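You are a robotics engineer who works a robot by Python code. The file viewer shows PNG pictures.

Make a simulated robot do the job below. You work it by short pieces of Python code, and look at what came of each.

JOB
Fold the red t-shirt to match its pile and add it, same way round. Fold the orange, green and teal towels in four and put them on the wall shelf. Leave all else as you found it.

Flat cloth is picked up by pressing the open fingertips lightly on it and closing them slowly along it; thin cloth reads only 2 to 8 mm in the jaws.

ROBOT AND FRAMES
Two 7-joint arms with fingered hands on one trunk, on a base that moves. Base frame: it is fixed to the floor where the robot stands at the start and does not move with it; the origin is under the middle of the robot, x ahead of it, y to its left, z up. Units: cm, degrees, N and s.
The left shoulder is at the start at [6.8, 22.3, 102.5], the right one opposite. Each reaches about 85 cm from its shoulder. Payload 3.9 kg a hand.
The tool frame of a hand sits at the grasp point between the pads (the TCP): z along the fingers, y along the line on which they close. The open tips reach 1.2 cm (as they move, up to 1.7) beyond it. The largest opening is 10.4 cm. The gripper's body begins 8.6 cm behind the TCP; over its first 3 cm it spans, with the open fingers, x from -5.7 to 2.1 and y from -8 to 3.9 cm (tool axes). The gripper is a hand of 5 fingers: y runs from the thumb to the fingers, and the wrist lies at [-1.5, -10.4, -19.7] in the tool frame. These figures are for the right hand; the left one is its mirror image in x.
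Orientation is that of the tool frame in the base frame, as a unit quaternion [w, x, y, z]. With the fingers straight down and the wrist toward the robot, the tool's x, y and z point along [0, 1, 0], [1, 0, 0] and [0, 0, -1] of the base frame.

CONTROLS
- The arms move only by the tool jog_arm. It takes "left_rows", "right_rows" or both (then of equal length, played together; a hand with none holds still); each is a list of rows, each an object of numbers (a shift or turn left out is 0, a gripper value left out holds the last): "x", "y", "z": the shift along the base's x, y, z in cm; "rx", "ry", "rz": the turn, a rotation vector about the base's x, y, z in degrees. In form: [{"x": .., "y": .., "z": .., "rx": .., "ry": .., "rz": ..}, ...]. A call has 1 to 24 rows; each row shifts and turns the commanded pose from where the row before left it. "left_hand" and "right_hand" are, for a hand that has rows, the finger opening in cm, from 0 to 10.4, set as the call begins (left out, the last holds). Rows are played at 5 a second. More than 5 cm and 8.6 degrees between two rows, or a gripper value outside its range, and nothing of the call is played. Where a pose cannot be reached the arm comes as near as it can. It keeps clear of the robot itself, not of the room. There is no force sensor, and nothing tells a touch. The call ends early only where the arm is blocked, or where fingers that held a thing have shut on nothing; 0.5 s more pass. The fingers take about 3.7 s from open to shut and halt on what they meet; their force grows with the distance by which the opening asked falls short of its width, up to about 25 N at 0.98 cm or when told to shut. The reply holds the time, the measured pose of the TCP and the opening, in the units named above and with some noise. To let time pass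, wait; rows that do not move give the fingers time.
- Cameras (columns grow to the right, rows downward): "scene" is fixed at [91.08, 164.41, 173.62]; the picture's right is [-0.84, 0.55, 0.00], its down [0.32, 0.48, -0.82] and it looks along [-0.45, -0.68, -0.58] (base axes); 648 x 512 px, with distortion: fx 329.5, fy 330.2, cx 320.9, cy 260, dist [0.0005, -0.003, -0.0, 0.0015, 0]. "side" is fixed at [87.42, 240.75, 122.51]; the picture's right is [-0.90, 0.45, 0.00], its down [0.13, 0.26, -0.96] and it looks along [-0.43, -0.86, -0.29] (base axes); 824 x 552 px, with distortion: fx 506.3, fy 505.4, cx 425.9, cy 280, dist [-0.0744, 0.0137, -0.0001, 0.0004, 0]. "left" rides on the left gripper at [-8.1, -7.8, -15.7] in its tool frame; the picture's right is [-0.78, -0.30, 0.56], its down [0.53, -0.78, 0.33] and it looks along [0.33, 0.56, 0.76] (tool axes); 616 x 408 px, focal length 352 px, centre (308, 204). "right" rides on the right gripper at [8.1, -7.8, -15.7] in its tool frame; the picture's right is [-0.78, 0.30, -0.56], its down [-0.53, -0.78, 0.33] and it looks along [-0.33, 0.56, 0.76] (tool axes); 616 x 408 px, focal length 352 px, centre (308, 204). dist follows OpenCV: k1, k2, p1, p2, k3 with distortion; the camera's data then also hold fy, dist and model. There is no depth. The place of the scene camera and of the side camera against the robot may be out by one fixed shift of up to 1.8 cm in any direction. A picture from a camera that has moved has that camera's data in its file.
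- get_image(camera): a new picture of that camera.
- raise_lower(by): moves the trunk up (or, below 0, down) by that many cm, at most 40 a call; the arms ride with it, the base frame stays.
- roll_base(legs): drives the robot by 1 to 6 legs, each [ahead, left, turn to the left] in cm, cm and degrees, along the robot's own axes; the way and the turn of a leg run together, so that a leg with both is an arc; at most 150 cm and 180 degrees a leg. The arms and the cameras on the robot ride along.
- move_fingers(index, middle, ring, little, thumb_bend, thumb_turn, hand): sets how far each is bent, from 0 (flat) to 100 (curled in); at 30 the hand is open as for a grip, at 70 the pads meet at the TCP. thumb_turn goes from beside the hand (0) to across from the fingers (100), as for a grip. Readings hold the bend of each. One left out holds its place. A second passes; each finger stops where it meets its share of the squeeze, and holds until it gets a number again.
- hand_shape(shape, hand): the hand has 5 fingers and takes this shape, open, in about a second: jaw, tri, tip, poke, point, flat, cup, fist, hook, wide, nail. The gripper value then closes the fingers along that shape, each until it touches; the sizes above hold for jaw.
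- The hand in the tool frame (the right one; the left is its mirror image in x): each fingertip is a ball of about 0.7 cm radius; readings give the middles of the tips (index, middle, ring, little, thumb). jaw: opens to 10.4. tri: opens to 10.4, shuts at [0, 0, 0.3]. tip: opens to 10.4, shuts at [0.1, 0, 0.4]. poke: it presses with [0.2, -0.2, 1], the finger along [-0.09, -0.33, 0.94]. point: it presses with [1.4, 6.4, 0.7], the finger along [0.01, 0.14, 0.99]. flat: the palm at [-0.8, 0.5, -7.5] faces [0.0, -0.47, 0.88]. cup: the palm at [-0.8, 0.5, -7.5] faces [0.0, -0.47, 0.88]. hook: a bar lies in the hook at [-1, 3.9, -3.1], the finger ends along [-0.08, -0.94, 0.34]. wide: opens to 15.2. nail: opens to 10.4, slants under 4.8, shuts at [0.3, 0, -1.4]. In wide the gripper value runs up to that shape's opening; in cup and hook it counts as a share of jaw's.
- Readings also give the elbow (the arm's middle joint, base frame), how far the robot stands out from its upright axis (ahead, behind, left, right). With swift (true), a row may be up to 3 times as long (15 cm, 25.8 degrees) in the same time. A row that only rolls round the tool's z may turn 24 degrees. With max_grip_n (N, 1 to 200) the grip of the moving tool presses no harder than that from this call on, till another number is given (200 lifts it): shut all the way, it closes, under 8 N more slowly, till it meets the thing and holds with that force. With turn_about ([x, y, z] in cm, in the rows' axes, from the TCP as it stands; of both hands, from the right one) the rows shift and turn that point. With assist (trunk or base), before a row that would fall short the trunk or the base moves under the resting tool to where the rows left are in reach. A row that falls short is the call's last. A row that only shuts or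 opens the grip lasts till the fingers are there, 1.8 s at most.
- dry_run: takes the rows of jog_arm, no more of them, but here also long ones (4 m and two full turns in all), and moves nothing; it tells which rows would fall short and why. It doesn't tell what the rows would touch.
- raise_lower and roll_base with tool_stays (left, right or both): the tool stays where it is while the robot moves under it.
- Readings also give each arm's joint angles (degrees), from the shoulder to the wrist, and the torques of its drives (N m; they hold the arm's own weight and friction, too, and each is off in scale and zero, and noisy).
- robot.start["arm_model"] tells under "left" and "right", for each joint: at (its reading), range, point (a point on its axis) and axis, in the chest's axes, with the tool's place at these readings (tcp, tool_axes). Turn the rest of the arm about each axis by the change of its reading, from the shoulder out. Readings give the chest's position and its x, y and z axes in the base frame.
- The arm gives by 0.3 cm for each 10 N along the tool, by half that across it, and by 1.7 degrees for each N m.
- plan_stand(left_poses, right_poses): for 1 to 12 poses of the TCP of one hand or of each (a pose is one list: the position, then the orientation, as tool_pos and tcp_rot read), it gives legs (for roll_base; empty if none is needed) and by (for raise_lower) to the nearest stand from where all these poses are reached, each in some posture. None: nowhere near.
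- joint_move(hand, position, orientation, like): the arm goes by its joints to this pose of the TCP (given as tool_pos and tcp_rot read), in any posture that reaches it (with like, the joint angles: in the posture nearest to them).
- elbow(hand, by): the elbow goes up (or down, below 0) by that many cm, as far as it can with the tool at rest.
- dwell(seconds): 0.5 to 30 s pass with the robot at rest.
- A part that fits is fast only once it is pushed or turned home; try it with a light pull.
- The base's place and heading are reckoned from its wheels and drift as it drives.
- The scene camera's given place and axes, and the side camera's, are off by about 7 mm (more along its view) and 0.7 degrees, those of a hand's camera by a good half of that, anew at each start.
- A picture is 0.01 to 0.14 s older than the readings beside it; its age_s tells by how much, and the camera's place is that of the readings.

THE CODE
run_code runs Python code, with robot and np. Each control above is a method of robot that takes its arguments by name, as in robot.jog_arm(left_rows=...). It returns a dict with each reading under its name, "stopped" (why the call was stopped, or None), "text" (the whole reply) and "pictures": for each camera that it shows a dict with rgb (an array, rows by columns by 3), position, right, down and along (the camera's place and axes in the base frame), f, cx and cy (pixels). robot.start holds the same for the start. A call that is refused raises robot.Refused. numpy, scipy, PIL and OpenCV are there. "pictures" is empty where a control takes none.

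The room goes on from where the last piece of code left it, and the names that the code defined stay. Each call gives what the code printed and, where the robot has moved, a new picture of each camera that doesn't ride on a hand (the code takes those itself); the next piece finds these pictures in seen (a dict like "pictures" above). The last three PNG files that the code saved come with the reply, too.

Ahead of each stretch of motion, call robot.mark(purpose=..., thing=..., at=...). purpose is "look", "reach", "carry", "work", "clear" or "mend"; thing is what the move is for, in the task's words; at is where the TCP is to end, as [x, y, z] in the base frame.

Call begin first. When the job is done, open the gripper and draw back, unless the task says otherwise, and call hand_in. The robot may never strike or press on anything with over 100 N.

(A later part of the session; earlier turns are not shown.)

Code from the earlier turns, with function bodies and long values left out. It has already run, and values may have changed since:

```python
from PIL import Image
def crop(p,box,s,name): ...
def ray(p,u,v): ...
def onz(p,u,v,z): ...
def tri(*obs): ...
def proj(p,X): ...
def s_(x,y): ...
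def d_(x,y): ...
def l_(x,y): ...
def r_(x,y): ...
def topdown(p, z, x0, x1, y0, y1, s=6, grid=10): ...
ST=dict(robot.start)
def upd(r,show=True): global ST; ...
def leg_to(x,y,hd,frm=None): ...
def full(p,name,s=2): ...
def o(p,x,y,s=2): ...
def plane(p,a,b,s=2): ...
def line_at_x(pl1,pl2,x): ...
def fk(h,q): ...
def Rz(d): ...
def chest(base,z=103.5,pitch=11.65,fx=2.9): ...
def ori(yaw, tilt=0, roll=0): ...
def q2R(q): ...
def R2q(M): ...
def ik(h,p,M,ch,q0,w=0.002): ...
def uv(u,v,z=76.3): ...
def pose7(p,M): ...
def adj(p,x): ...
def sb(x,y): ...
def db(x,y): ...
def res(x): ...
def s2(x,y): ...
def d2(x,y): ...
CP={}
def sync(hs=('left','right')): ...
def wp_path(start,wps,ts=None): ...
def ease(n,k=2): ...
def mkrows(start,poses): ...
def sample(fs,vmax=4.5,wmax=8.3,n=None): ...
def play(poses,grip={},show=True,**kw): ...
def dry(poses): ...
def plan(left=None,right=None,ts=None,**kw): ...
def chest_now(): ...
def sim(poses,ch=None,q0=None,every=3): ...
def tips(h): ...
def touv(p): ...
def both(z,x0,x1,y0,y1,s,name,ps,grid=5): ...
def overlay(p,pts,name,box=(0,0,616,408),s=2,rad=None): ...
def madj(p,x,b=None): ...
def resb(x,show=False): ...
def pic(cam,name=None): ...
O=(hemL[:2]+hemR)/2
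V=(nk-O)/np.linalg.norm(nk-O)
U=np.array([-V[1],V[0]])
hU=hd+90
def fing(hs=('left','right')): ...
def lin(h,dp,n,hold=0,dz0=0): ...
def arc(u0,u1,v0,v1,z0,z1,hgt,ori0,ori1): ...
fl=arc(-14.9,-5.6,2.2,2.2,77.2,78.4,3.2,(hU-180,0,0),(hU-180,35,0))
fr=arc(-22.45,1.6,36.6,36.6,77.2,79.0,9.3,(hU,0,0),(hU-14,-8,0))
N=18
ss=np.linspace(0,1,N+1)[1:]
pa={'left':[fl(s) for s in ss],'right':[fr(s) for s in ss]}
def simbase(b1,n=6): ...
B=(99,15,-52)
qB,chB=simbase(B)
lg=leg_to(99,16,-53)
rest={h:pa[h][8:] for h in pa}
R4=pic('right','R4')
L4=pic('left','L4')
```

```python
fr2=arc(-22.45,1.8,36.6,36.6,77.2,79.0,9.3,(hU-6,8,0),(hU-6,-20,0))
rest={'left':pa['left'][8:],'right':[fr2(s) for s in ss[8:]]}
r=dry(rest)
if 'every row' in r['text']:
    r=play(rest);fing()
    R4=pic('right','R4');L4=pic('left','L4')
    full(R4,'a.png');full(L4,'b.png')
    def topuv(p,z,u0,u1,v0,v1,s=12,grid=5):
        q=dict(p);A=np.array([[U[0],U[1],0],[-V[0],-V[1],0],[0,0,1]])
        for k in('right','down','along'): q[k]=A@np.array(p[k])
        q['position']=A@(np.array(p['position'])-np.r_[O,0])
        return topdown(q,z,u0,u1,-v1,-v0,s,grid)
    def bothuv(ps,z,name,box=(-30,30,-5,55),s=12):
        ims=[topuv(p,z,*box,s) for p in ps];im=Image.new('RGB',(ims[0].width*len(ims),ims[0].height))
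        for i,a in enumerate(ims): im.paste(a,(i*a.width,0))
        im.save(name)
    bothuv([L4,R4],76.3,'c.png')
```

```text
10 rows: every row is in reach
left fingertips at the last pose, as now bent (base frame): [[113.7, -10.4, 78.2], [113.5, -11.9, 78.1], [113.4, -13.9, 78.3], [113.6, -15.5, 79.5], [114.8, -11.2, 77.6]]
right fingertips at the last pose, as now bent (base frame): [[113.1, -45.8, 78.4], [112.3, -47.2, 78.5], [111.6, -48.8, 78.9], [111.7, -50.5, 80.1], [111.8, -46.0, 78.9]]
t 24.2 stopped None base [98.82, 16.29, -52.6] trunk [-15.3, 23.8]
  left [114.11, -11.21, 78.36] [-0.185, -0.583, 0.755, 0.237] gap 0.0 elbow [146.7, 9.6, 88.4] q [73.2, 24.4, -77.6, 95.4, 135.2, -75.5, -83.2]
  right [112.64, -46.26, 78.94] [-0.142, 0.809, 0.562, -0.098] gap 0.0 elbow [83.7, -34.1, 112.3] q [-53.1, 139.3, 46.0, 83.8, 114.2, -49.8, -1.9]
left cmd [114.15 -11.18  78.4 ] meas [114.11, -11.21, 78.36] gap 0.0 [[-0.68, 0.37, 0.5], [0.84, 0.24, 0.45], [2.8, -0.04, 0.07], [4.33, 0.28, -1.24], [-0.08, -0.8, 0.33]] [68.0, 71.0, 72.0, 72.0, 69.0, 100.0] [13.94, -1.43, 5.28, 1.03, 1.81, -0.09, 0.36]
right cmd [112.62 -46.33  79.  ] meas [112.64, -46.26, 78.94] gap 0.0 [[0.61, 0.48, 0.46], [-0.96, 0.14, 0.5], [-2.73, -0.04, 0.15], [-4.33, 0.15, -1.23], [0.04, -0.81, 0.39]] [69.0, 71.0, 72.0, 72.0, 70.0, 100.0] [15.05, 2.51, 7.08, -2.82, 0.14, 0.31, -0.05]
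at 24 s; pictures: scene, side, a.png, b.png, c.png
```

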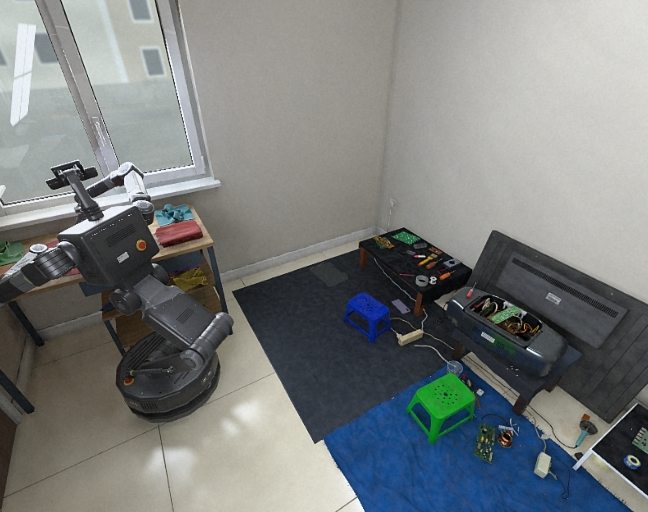

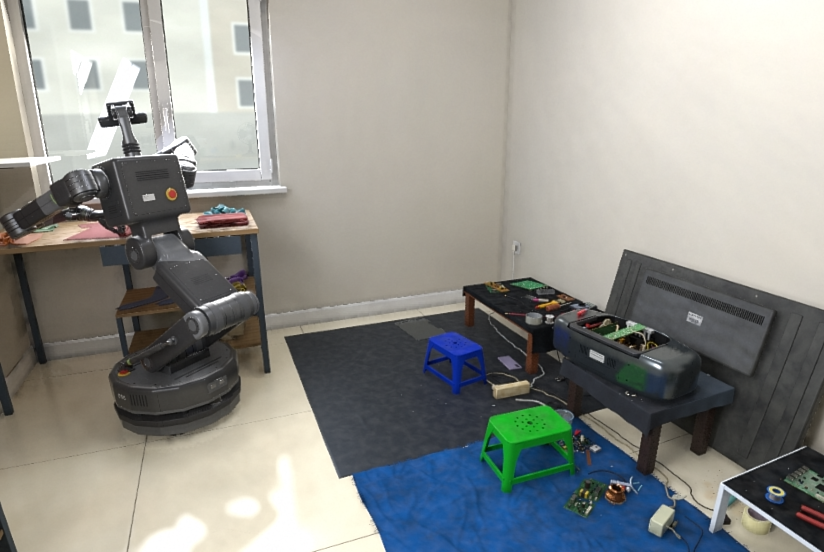

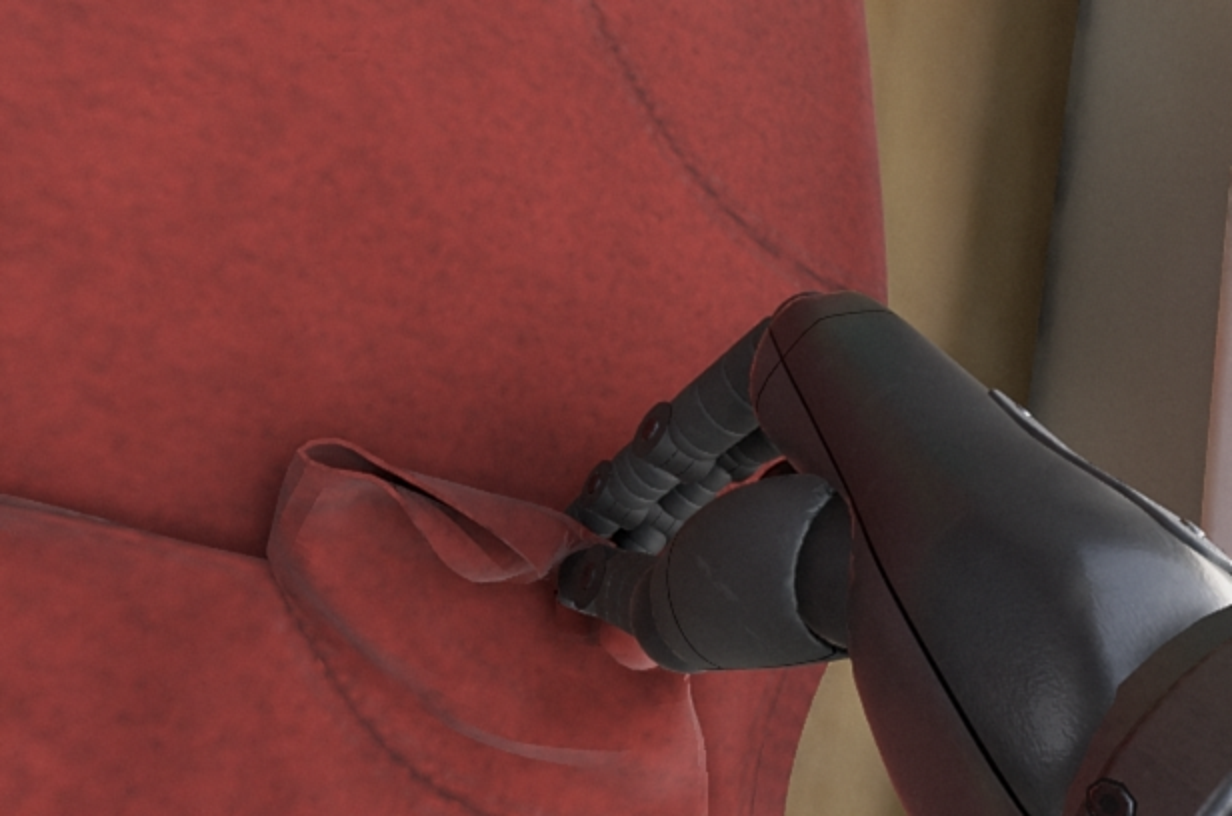

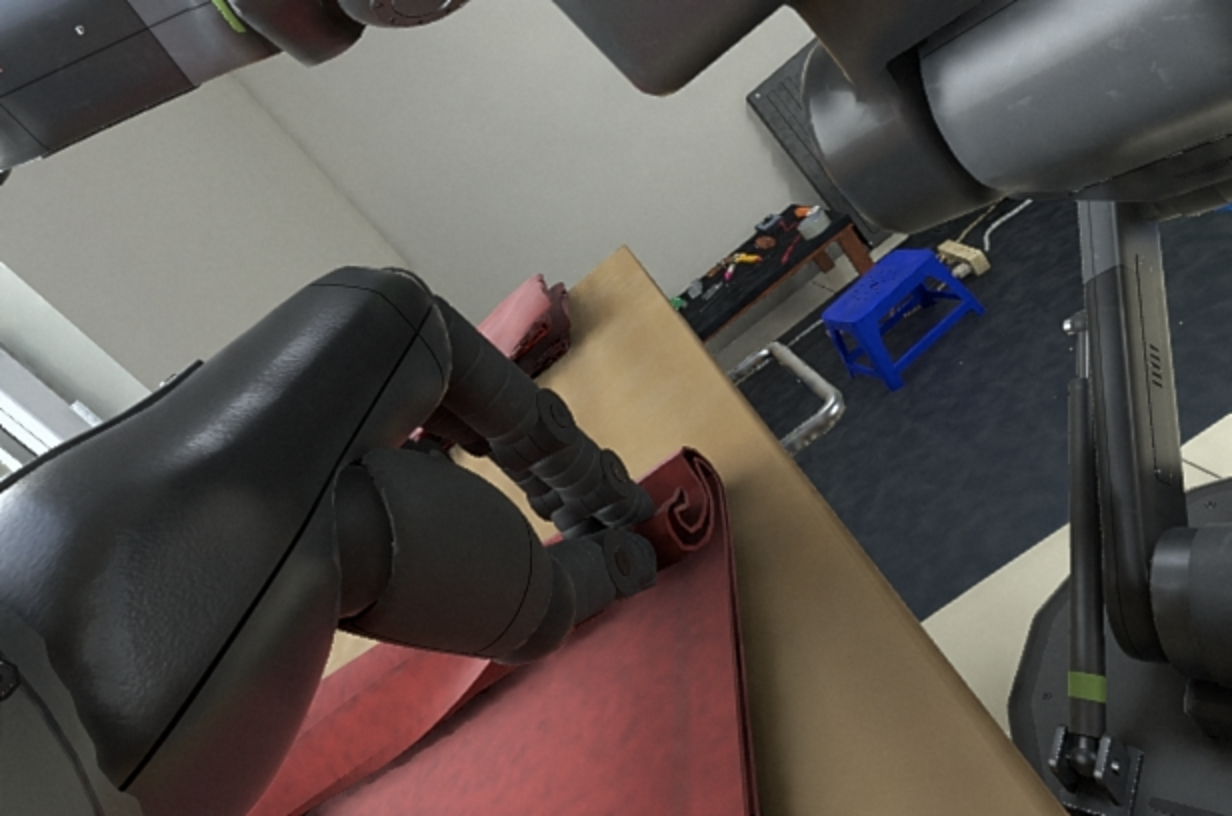

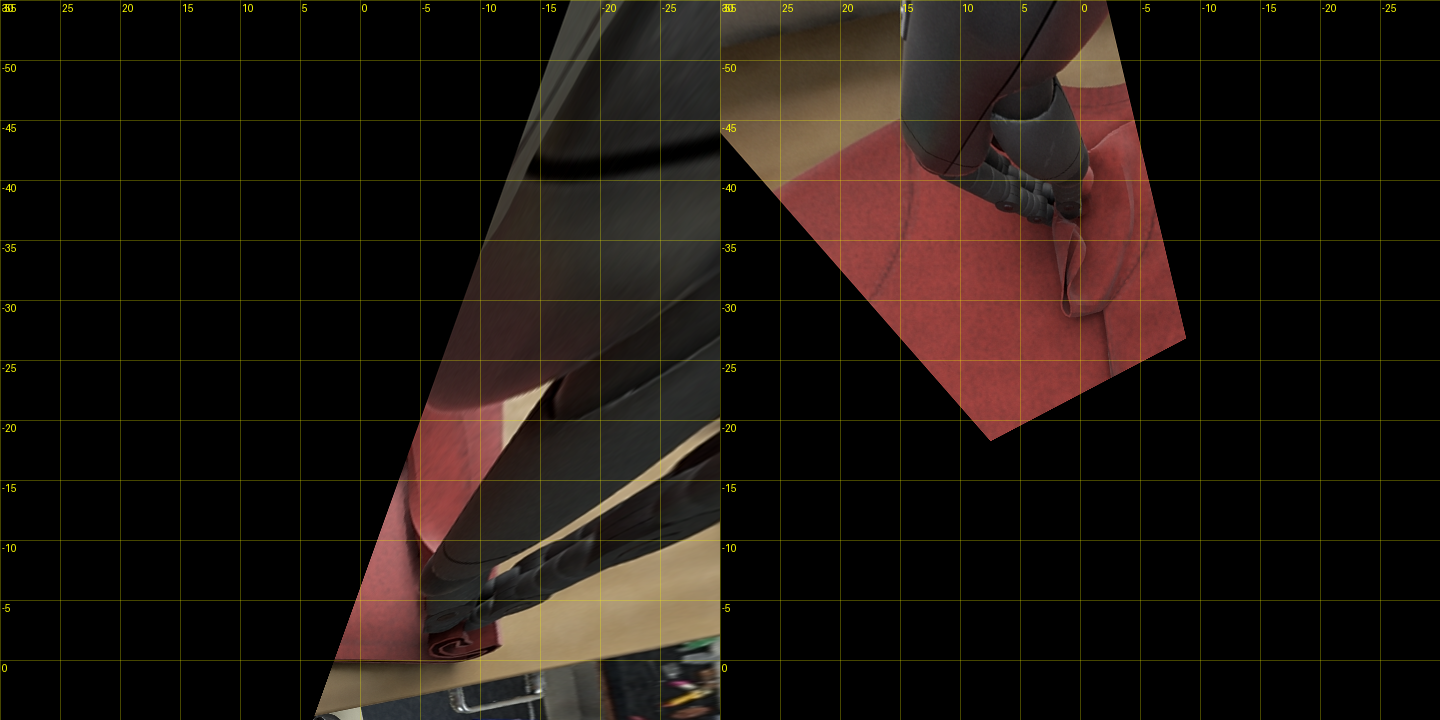

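```python
robot.mark(purpose='clear',thing='red t-shirt',at=[float(x) for x in uv(6,2.5,86)])
def hold(h,n,dz=0): return lin(h,[0,0,dz],n)
p1={'left':hold('left',4,0.5),'right':hold('right',4,0.0)}
c0=dict(CP)
for h in p1: CP[h]=p1[h][-1]
p2=plan(left=[(uv(-2.5,2.4,78.3),ori(hU-180,18)),(uv(0.5,2.6,78.3),ori(hU-180,8)),(uv(5,2.6,86),ori(hU-165,0))],
        right=[(uv(5,36.4,78.5),ori(hU-6,-8)),(uv(9,36,78.4),ori(hU-6,0)),(uv(9,28,90),ori(hU-6,0))],ts=[.3,.55,1],vmax=3,n=12)
CP.update(c0)
pa={h:p1[h]+p2[h] for h in p1};r=dry(pa)
if 'every row' in r['text']:
    r=play(pa,grip={'left':2.6,'right':2.8})
    R4=pic('right','R4');L4=pic('left','L4')
    full(R4,'a.png');full(L4,'b.png');bothuv([L4,R4],76.3,'c.png')
```

```text
22 rows: every row is in reach
left fingertips at the last pose, as now bent (base frame): [[123.9, -13.6, 85.5], [124.0, -15.0, 85.5], [124.3, -17.0, 85.9], [124.2, -18.5, 87.2], [125.2, -14.1, 85.7]]
right fingertips at the last pose, as now bent (base frame): [[122.5, -39.4, 89.5], [121.6, -40.8, 89.5], [120.7, -42.2, 89.9], [120.5, -43.8, 91.2], [121.0, -39.5, 89.6]]
t 29.3 stopped None base [98.81, 16.29, -52.6] trunk [-15.3, 23.8]
  left [124.31, -14.18, 85.96] [0.003, 0.709, -0.705, 0.0] gap 2.66 elbow [150.6, 10.1, 101.5] q [98.8, 31.0, -80.6, 104.2, 119.6, -76.1, -55.6]
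  right [121.81, -39.75, 90.06] [0.0, 0.822, 0.569, -0.001] gap 2.92 elbow [82.4, -32.09, 117.1] q [-41.6, 139.6, 51.7, 99.6, 102.1, -39.3, 21.7]
at 29 s; pictures: scene, side, a.png, b.png, c.png
```

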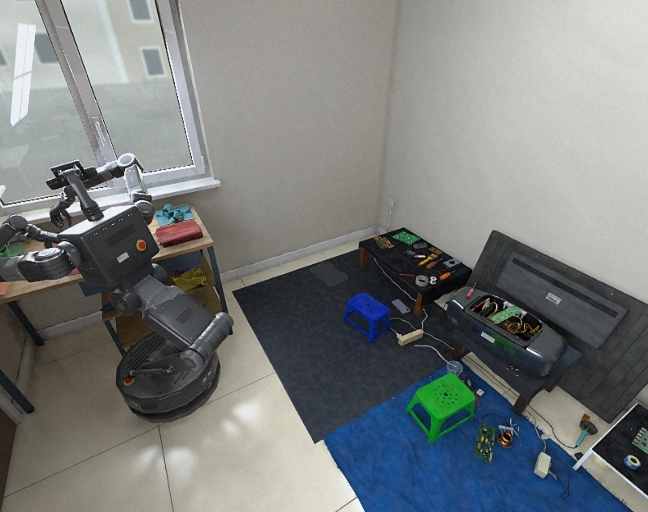

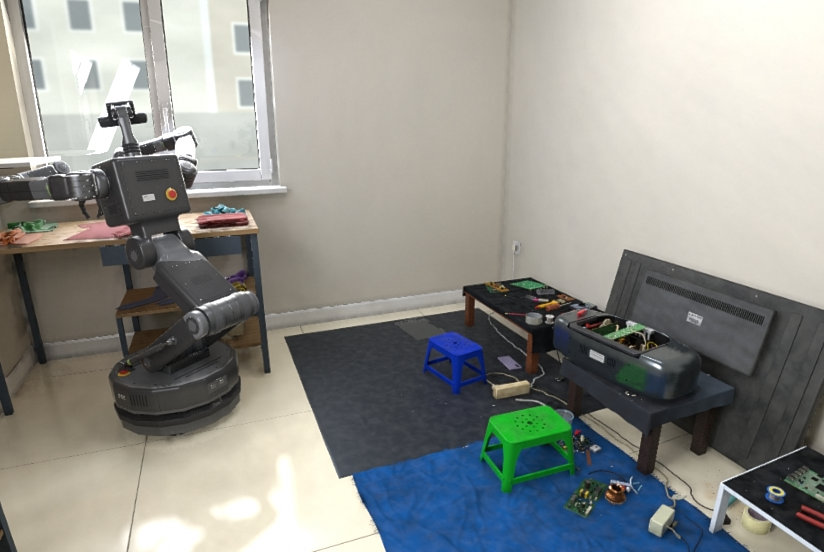

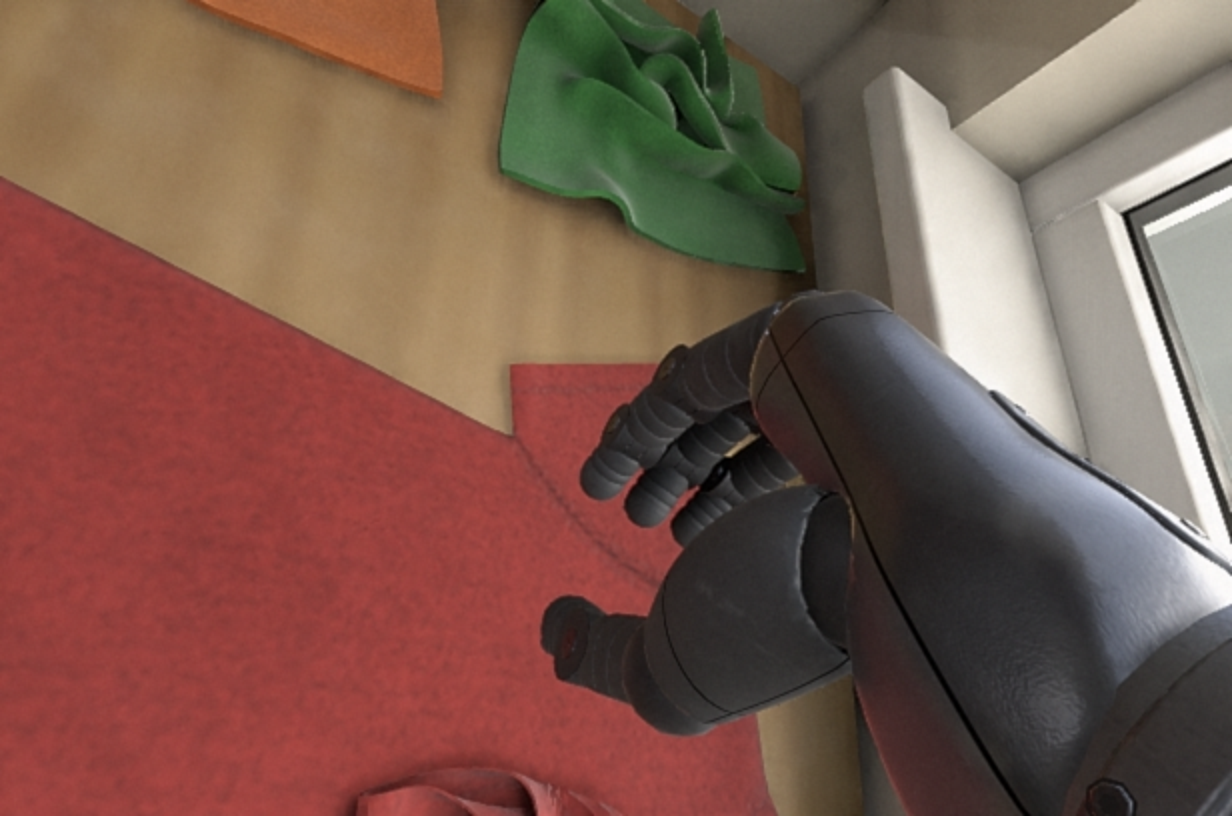

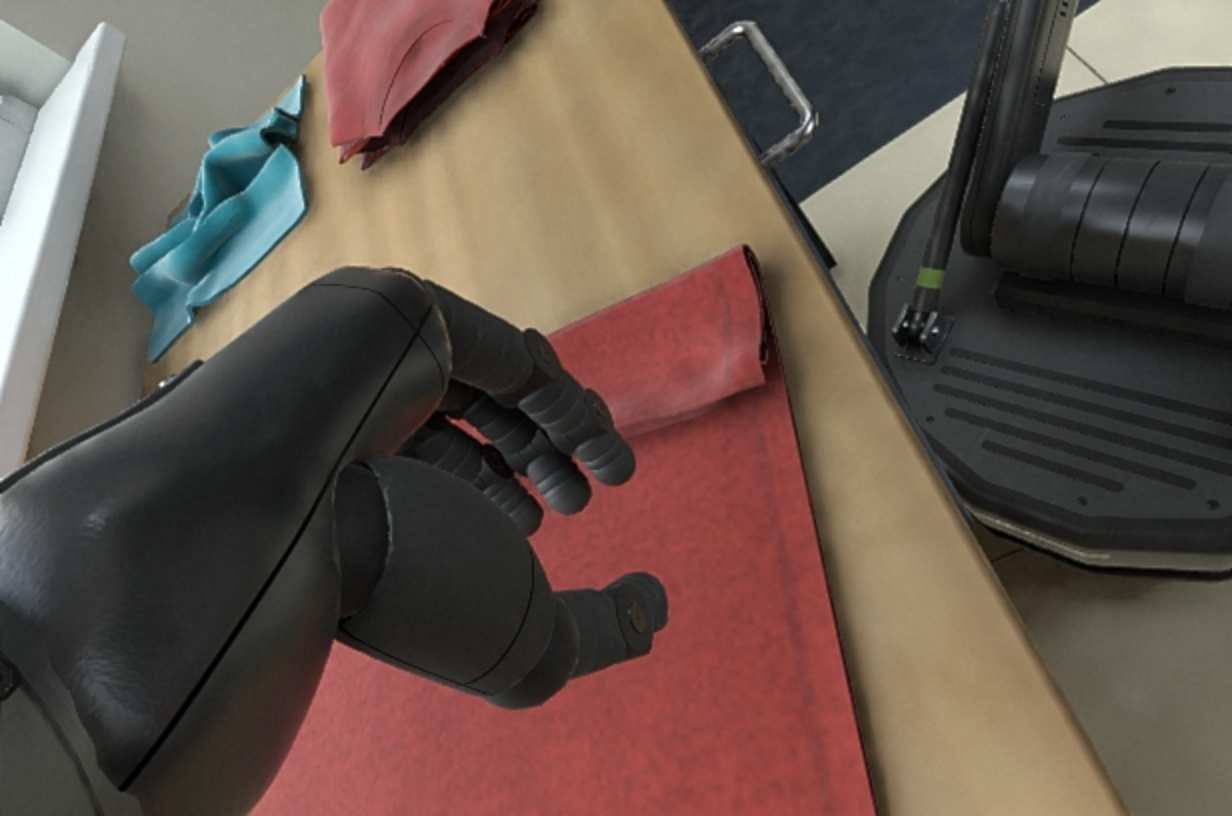

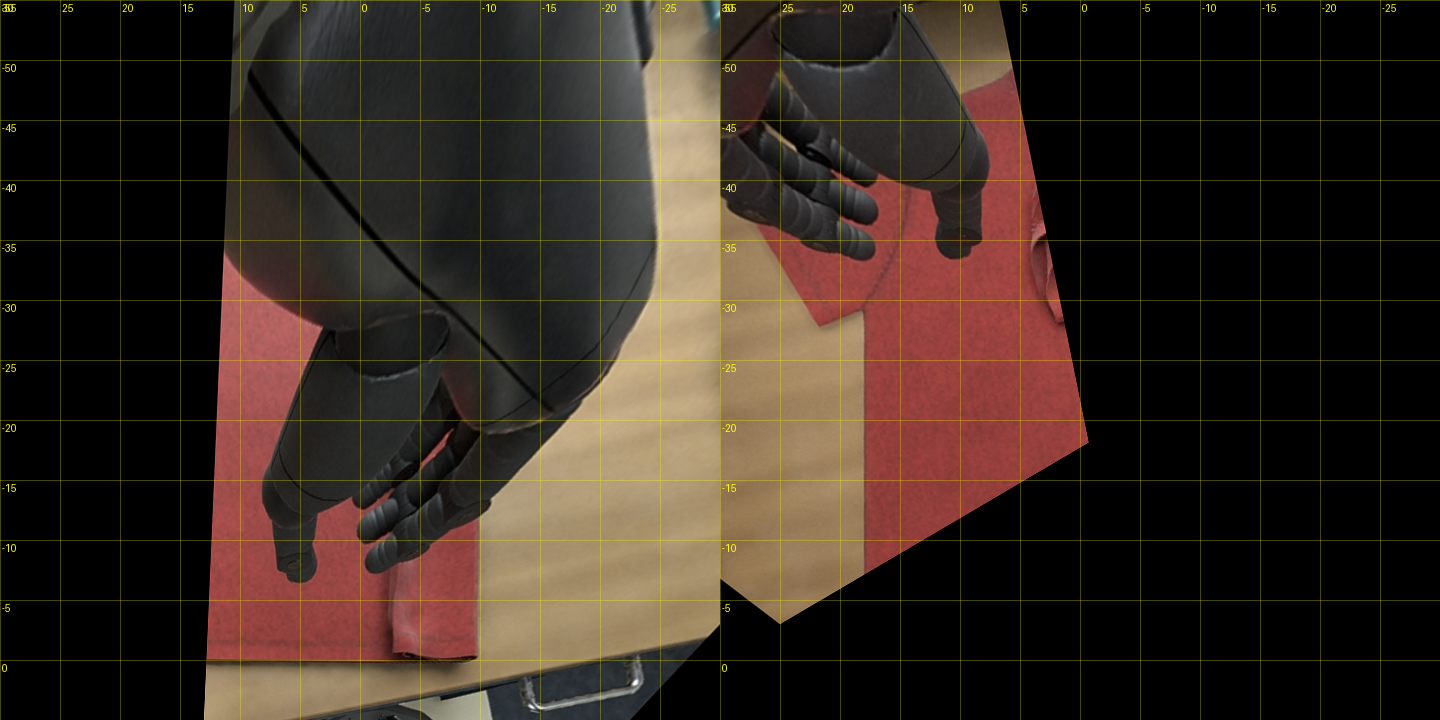

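```python
# room in its own axes (turned -2.8 deg): boxes for clearance checks
RM=Rz(-2.8);C0=np.array([55.8,-3.0,0])
def toroom(P): return (np.atleast_2d(P)-C0)@RM
def fromroom(P): return np.array(P,float)@RM.T+C0
print(toroom([[141.3,-63.2,108.6],[143.7,-11,108.6],[110,-60,86],[70,-56.8,86],[110,-68,76],[177,0,0]]).round(1))
BOX={'shelf':((88,-60,106),(125,-3,109)),'sill':((-30,-75,85.5),(105,-53.3,89.5)),'wall':((-100,-100,0),(200,-61.5,250)),'wall2':((120,-100,0),(200,200,250)),'table':((0,-62,72),(120,0,76)),'pile':((3,-28,76),(28,-6,80.5))}
def bdist(P,b):
    Q=toroom(P);return np.linalg.norm(np.maximum(0,np.maximum(np.array(b[0])-Q,Q-np.array(b[1]))),axis=1)
def body(h,p,M,pts):
    sg=1 if h=='right' else -1;out=[]
    for a,b,r in ((pts[1],pts[3],6),(pts[3],pts[5],4.5)):
        out+=[(a+(b-a)*t,r) for t in np.linspace(0,1,7)]
    for x,r in (((-1.5,-10.4,-19.7),5.5),((-1.5,-6,-14),4),((0.3,0.5,-9.5),2.5),((-3.6,0.5,-9.5),2.5),((8.1,-8.5,-17),3),((0,-5,-8),2.3),((0,3,-4),1.5),((-4,3,-4),1.5)):
        out.append((p+M@(np.array(x)*[sg,1,1]),r))
    return np.array([a for a,r in out]),np.array([r for a,r in out])
def clr(h,p,M,pts):
    P,r=body(h,p,M,pts);return {k:float((bdist(P,b)-r).min()) for k,b in BOX.items()}
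def sim(poses,ch=None,q0=None,every=6,quiet=False):
    ch=ch or chest_now();out={}
    for h in poses:
        q=np.array((q0 or {}).get(h,ST[h+'_joint angles']),float);n=len(poses[h]);mn={};emax=0
        for i,(p,M) in enumerate(poses[h]):
            q,e,pts=ik(h,p,M,ch,q,0.01);emax=max(emax,e)
            for k,d in clr(h,p,M,pts).items():
                if d<mn.get(k,(99,))[0]: mn[k]=(round(d,1),i)
            if not quiet and (i%every==0 or i==n-1): print(' ',h[0],i,np.round(p),'q',q.round(0),'err',round(e,1),'elb',pts[3].round(0),'wr',pts[5].round(0))
        print(h,'maxerr',round(emax,1),'clear',{k:v for k,v in mn.items() if v[0]<8});out[h]=q
    return out
ch=chest_now()
def wfk(h,q,ch):
    a,b,pts=fk(h,q);return ch[1]@a+ch[0],ch[1]@b,(ch[1]@pts.T).T+ch[0]
print('left now',clr('left',*wfk('left',ST['left_joint angles'],ch)))
q0=np.array(ST['right_joint angles'])
for P in ((uv(20,33,88),ori(hU)),(uv(10,28,92),ori(hU-6))):
  for g in ([97,18,-92,40,102,-49,-21],[60,50,-50,70,120,-40,-50]):
    q1,e,pts=ik('right',*P,ch,np.array(g,float));print(P[0].round(),q1.round(),round(e,1),pts[3].round())
    for t in np.linspace(0,1,7)[1:-1]:
        a,b,pts=wfk('right',q0+(q1-q0)*t,ch);print('    ',a.round(),pts[3].round(),{k:round(v) for k,v in clr('right',a,b,pts).items() if v<10})
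```

```text
[[ 88.3 -56.  108.6]
 [ 88.2  -3.7 108.6]
 [ 56.9 -54.3  86. ]
 [ 16.8 -53.   86. ]
 [ 57.3 -62.3  76. ]
 [120.9   8.9   0. ]]
left now {'shelf': 0.6271968718283398, 'sill': 39.89103598880715, 'wall': 47.41693628219339, 'wall2': 19.794322134688258, 'table': 12.307186178432659, 'pile': 37.66332398342913}
[131. -47.  88.] [109.  28. -94.  62.  99. -56.  -5.] 0.0 [ 93. -35. 106.]
     [102. -56.  97.] [ 70. -28. 117.] {'wall': 5}
     [ 87. -60.  93.] [ 62. -24. 109.] {'sill': 5, 'wall': 0}
     [ 88. -60.  82.] [ 62. -25.  99.] {'sill': -2, 'wall': 0, 'table': 7}
     [103. -57.  76.] [ 70. -30.  93.] {'sill': -2, 'wall': 2, 'table': 0, 'pile': 7}
     [120. -52.  79.] [ 82. -35.  96.] {'sill': -1, 'wall': 7, 'table': 4, 'pile': 9}
[131. -47.  88.] [ 98.  27. -72.  62.  82. -66.  -5.] 0.0 [ 93. -35. 101.]
     [103. -56.  97.] [ 70. -28. 117.] {'wall': 5}
     [ 86. -61.  94.] [ 62. -25. 109.] {'sill': 7, 'wall': 0}
     [ 85. -61.  84.] [ 62. -25.  99.] {'sill': -2, 'wall': -1, 'table': 9}
     [ 99. -59.  77.] [ 69. -29.  92.] {'sill': -3, 'wall': 1, 'table': 2, 'pile': 5}
     [117. -54.  79.] [ 81. -34.  93.] {'sill': -2, 'wall': 6, 'table': 4, 'pile': 6}
[123. -40.  92.] [115.  45. -92.  96.  87. -62.  22.] 0.0 [ 82. -35. 108.]
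     [104. -52.  96.] [ 71. -27. 118.] {'wall': 9}
     [ 92. -55.  95.] [ 62. -24. 113.] {'sill': 8, 'wall': 5}
     [ 92. -54.  89.] [ 60. -24. 104.] {'sill': 1, 'wall': 6}
     [102. -51.  85.] [ 65. -28.  98.] {'sill': 1, 'wall': 9}
     [115. -45.  87.] [ 74. -33.  99.] {'sill': 7}
[123. -40.  92.] [ 94.  42. -62.  96.  74. -78.  19.] 0.0 [ 85. -36. 100.]
     [105. -52.  96.] [ 71. -28. 118.] {'wall': 9}
     [ 92. -55.  95.] [ 63. -24. 112.] {'sill': 9, 'wall': 5}
     [ 90. -54.  89.] [ 61. -24. 103.] {'sill': 2, 'wall': 6}
     [ 98. -52.  85.] [ 65. -28.  96.] {'sill': 0, 'wall': 8, 'pile': 9}
     [112. -47.  86.] [ 74. -33.  94.] {'sill': 5, 'pile': 8}
at 29 s; pictures: none, as the robot has not moved
```

```python
pa=plan(left=[(uv(6,2.4,85),ori(hU-110)),(uv(14,2.2,82),ori(hU-40)),(uv(16.3,2.2,80),ori(hU))],right=[(np.array([102,-29,93.]),ori(hU-10))])
dry(pa);qa=sim(pa)
q0=qa['right']
for P in ((uv(20,31,88),ori(hU)),(uv(10,28,92),ori(hU-6)),(uv(0,24,93),ori(hU-6))):
  for g in ([60,50,-50,70,120,-40,-50],[20,70,-10,100,110,-60,0]):
    q1,e,pts=ik('right',*P,ch,np.array(g,float),0.01);print(P[0].round(),q1.round(),round(e,1),pts[3].round())
    for t in np.linspace(0,1,7)[1:-1]:
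        a,b,pts=wfk('right',q0+(q1-q0)*t,ch);print('    ',a.round(),pts[3].round(),{k:round(v) for k,v in clr('right',a,b,pts).items() if v<10})
```

```text
23 rows: every row is in reach
left fingertips at the last pose, as now bent (base frame): [[137.2, -17.8, 79.6], [137.6, -16.1, 79.6], [138.0, -14.5, 79.9], [138.7, -13.1, 81.2], [133.3, -16.1, 79.7]]
right fingertips at the last pose, as now bent (base frame): [[104.2, -29.3, 92.5], [103.6, -30.8, 92.5], [102.9, -32.3, 92.8], [102.4, -33.8, 94.1], [100.0, -28.0, 92.6]]
  l 0 [124. -14.  86.] q [ 99.  31. -81. 105. 119. -75. -53.] err 0.0 elb [151.  10. 101.] wr [135. -15. 106.]
  l 6 [125. -14.  85.] q [104.  41. -87. 122.  93. -56.   1.] err 0.0 elb [153.  15. 103.] wr [133.  -8. 105.]
  l 12 [129. -15.  83.] q [103.  41. -89. 131.  59. -71.  62.] err 0.0 elb [153.  15. 103.] wr [130.  -5. 103.]
  l 18 [134. -16.  81.] q [ 100.   31.  -91.  124.   52. -100.  105.] err 0.0 elb [151.  10. 101.] wr [127.  -9. 101.]
  l 22 [135. -17.  80.] q [  97.   24.  -90.  116.   55. -112.  123.] err 0.0 elb [149.   7. 100.] wr [126. -13. 100.]
left maxerr 0.0 clear {'shelf': (0.7, 0), 'table': (6.5, 22)}
  r 0 [122. -40.  90.] q [-41. 139.  52. 100. 102. -39.  22.] err 0.0 elb [ 82. -32. 117.] wr [111. -37. 110.]
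  r 6 [116. -37.  91.] q [-33. 130.  48. 113.  97. -42.  28.] err 0.0 elb [ 77. -31. 117.] wr [106. -34. 111.]
  r 12 [110. -34.  92.] q [-25. 119.  45. 125.  94. -48.  31.] err 0.0 elb [ 70. -29. 115.] wr [100. -31. 111.]
  r 18 [105. -31.  93.] q [-15. 106.  44. 135.  94. -58.  30.] err 0.0 elb [ 64. -27. 111.] wr [ 95. -28. 112.]
  r 22 [102. -29.  93.] q [-11.  98.  45. 139.  95. -66.  29.] err 0.0 elb [ 62. -25. 107.] wr [ 92. -26. 113.]
right maxerr 0.0 clear {}
[132. -46.  88.] [ 98.  27. -71.  67.  80. -67.  -0.] 0.0 [ 93. -35. 101.]
     [100. -37.  93.] [ 60. -24. 101.] {}
     [101. -43.  90.] [ 63. -25.  94.] {'sill': 9, 'pile': 8}
     [107. -46.  87.] [ 68. -28.  90.] {'sill': 6, 'table': 8, 'pile': 4}
     [116. -46.  85.] [ 77. -32.  90.] {'sill': 5, 'table': 8, 'pile': 3}
     [125. -45.  85.] [ 85. -35.  94.] {'sill': 7, 'pile': 8}
[132. -46.  88.] [ 86.  21. -47.  67.  63. -79.  -5.] 0.0 [ 96. -33.  95.]
     [ 99. -38.  94.] [ 60. -24. 100.] {}
     [ 99. -45.  91.] [ 63. -25.  93.] {'sill': 8, 'pile': 7}
     [103. -49.  87.] [ 69. -27.  88.] {'sill': 3, 'table': 6, 'pile': 2}
     [112. -50.  84.] [ 77. -31.  87.] {'sill': 2, 'wall': 10, 'table': 5, 'pile': 0}
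     [123. -48.  85.] [ 87. -33.  89.] {'sill': 5, 'table': 7, 'pile': 4}
[123. -40.  92.] [ 94.  42. -62.  96.  74. -78.  19.] 0.0 [ 85. -36. 100.]
     [100. -35.  93.] [ 61. -24. 102.] {}
     [101. -38.  92.] [ 62. -25.  97.] {}
     [104. -41.  90.] [ 66. -27.  93.] {'pile': 7}
     [110. -41.  89.] [ 71. -31.  92.] {'pile': 6}
     [117. -40.  90.] [ 78. -34.  94.] {'pile': 8}
[123. -40.  92.] [ 81.  34. -41.  96.  63. -91.  14.] 0.0 [ 88. -35.  94.]
     [ 99. -35.  93.] [ 60. -24. 102.] {}
     [ 99. -40.  92.] [ 62. -25.  96.] {'pile': 9}
     [102. -42.  90.] [ 66. -27.  91.] {'sill': 10, 'table': 9, 'pile': 4}
     [108. -43.  89.] [ 72. -30.  89.] {'sill': 9, 'table': 7, 'pile': 2}
     [115. -42.  89.] [ 80. -33.  90.] {'table': 8, 'pile': 3}
[114. -34.  93.] [ 89.  55. -54. 119.  79. -84.  28.] 0.0 [ 77. -34.  99.]
     [100. -32.  93.] [ 61. -24. 104.] {}
     [100. -34.  92.] [ 61. -25. 100.] {}
     [102. -35.  92.] [ 63. -26.  96.] {'pile': 10}
     [106. -35.  91.] [ 67. -29.  95.] {'pile': 8}
     [110. -34.  92.] [ 72. -32.  96.] {'pile': 9}
[114. -34.  93.] [ 75.  46. -34. 119.  71. -97.  24.] 0.0 [ 81. -34.  93.]
     [100. -33.  93.] [ 61. -24. 103.] {}
     [ 99. -35.  92.] [ 61. -24.  98.] {}
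     [101. -36.  91.] [ 64. -26.  94.] {'pile': 7}
     [104. -36.  90.] [ 69. -29.  91.] {'table': 9, 'pile': 5}
     [109. -35.  91.] [ 74. -32.  91.] {'table': 9, 'pile': 4}
at 29 s; pictures: scene, side
```

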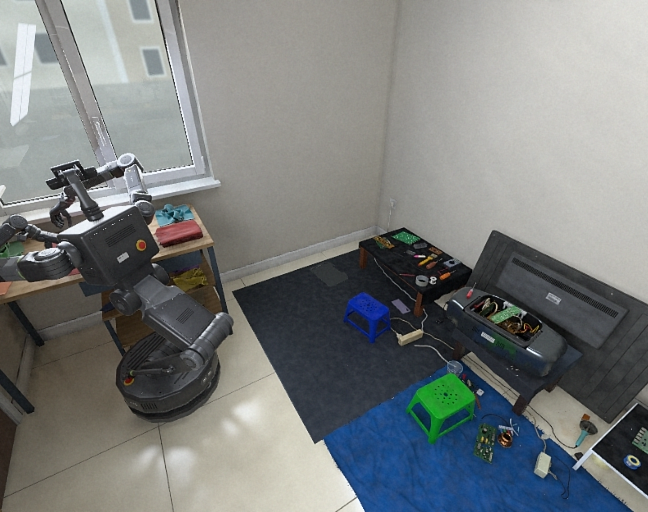

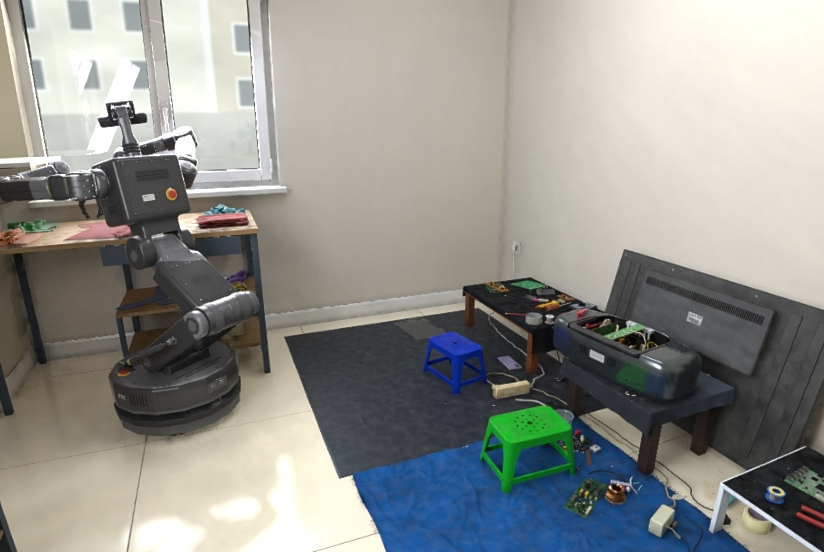

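```python
pa=plan(left=[(uv(6,2.4,85),ori(hU-115)),(uv(14,2.3,82),ori(hU-50)),(uv(16.2,2.4,80),ori(hU-14))],right=[(np.array([102,-29,93.]),ori(hU-10))])
robot.mark(purpose='reach',thing='red t-shirt',at=[float(x) for x in uv(16.2,2.4,77)])
r=play(pa,grip={'left':3.2,'right':3.4})
R5=pic('right','R5');L5=pic('left','L5')
P=(uv(0,24,94),ori(hU-6))
q1,e,pts=ik('right',*P,chest_now(),np.array([95,55,-62,119,82,-78,28.]),0.01);print(q1.round())
robot.mark(purpose='reach',thing='red t-shirt',at=[float(x) for x in uv(24.5,36.2,77)])
r=upd(robot.joint_move(hand='right',position=[float(x) for x in P[0]],orientation=R2q(P[1]),like=[float(x) for x in q1]));print(r['text'][-300:])
CP['right']=P
R6=pic('right','R6')
full(R5,'a.png');full(L5,'b.png');bothuv([L5,R5,R6],76.1,'c.png',s=9)
```

```text
t 33.9 stopped None base [98.81, 16.29, -52.6] trunk [-15.3, 23.8]
  left [135.14, -16.82, 79.95] [-0.002, 0.86, 0.511, 0.001] gap 3.16 elbow [150.0, 8.9, 101.8] q [100.5, 28.7, -94.0, 119.8, 53.3, -102.1, 112.8]
  right [102.07, -28.92, 93.05] [-0.001, 0.84, 0.542, 0.0] gap 3.36 elbow [62.0, -25.1, 108.4] q [-7.6, 99.5, 41.4, 138.8, 95.1, -64.4, 29.5]
[ 97.  57. -61. 118.  82. -81.  29.]
t 37.8 stopped None base [98.81, 16.29, -52.6] trunk [-15.3, 23.8]
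  left [135.18, -16.83, 79.94] [-0.002, 0.86, 0.51, 0.001] gap 3.16 elbow [150.0, 8.9, 101.7] q [100.1, 28.6, -93.8, 119.9, 53.0, -102.3, 112.7]
  right [114.09, -33.75, 94.08] [0.001, 0.823, 0.568, 0.0] gap 3.36 elbow [76.2, -34.3, 101.5] q [95.4, 56.4, -59.6, 118.8, 80.9, -81.3, 28.9]
6, 0.01]
right_elbow: [76.2, -34.3, 101.5]
trunk travel left (down, up): [-15.3, 23.8]
robot x, y, heading: [98.81, 16.29, -52.6]
stands out: [55.0, 43.0, 42.0, 56.0]
chest position: [100.88, 13.54, 103.32]
chest axes: [[0.5919, -0.7801, -0.2027], [0.7967, 0.6044, 0.0007], [0.1219, -0.1619, 0.9792]]
at 38 s; pictures: scene, side, a.png, b.png, c.png
```

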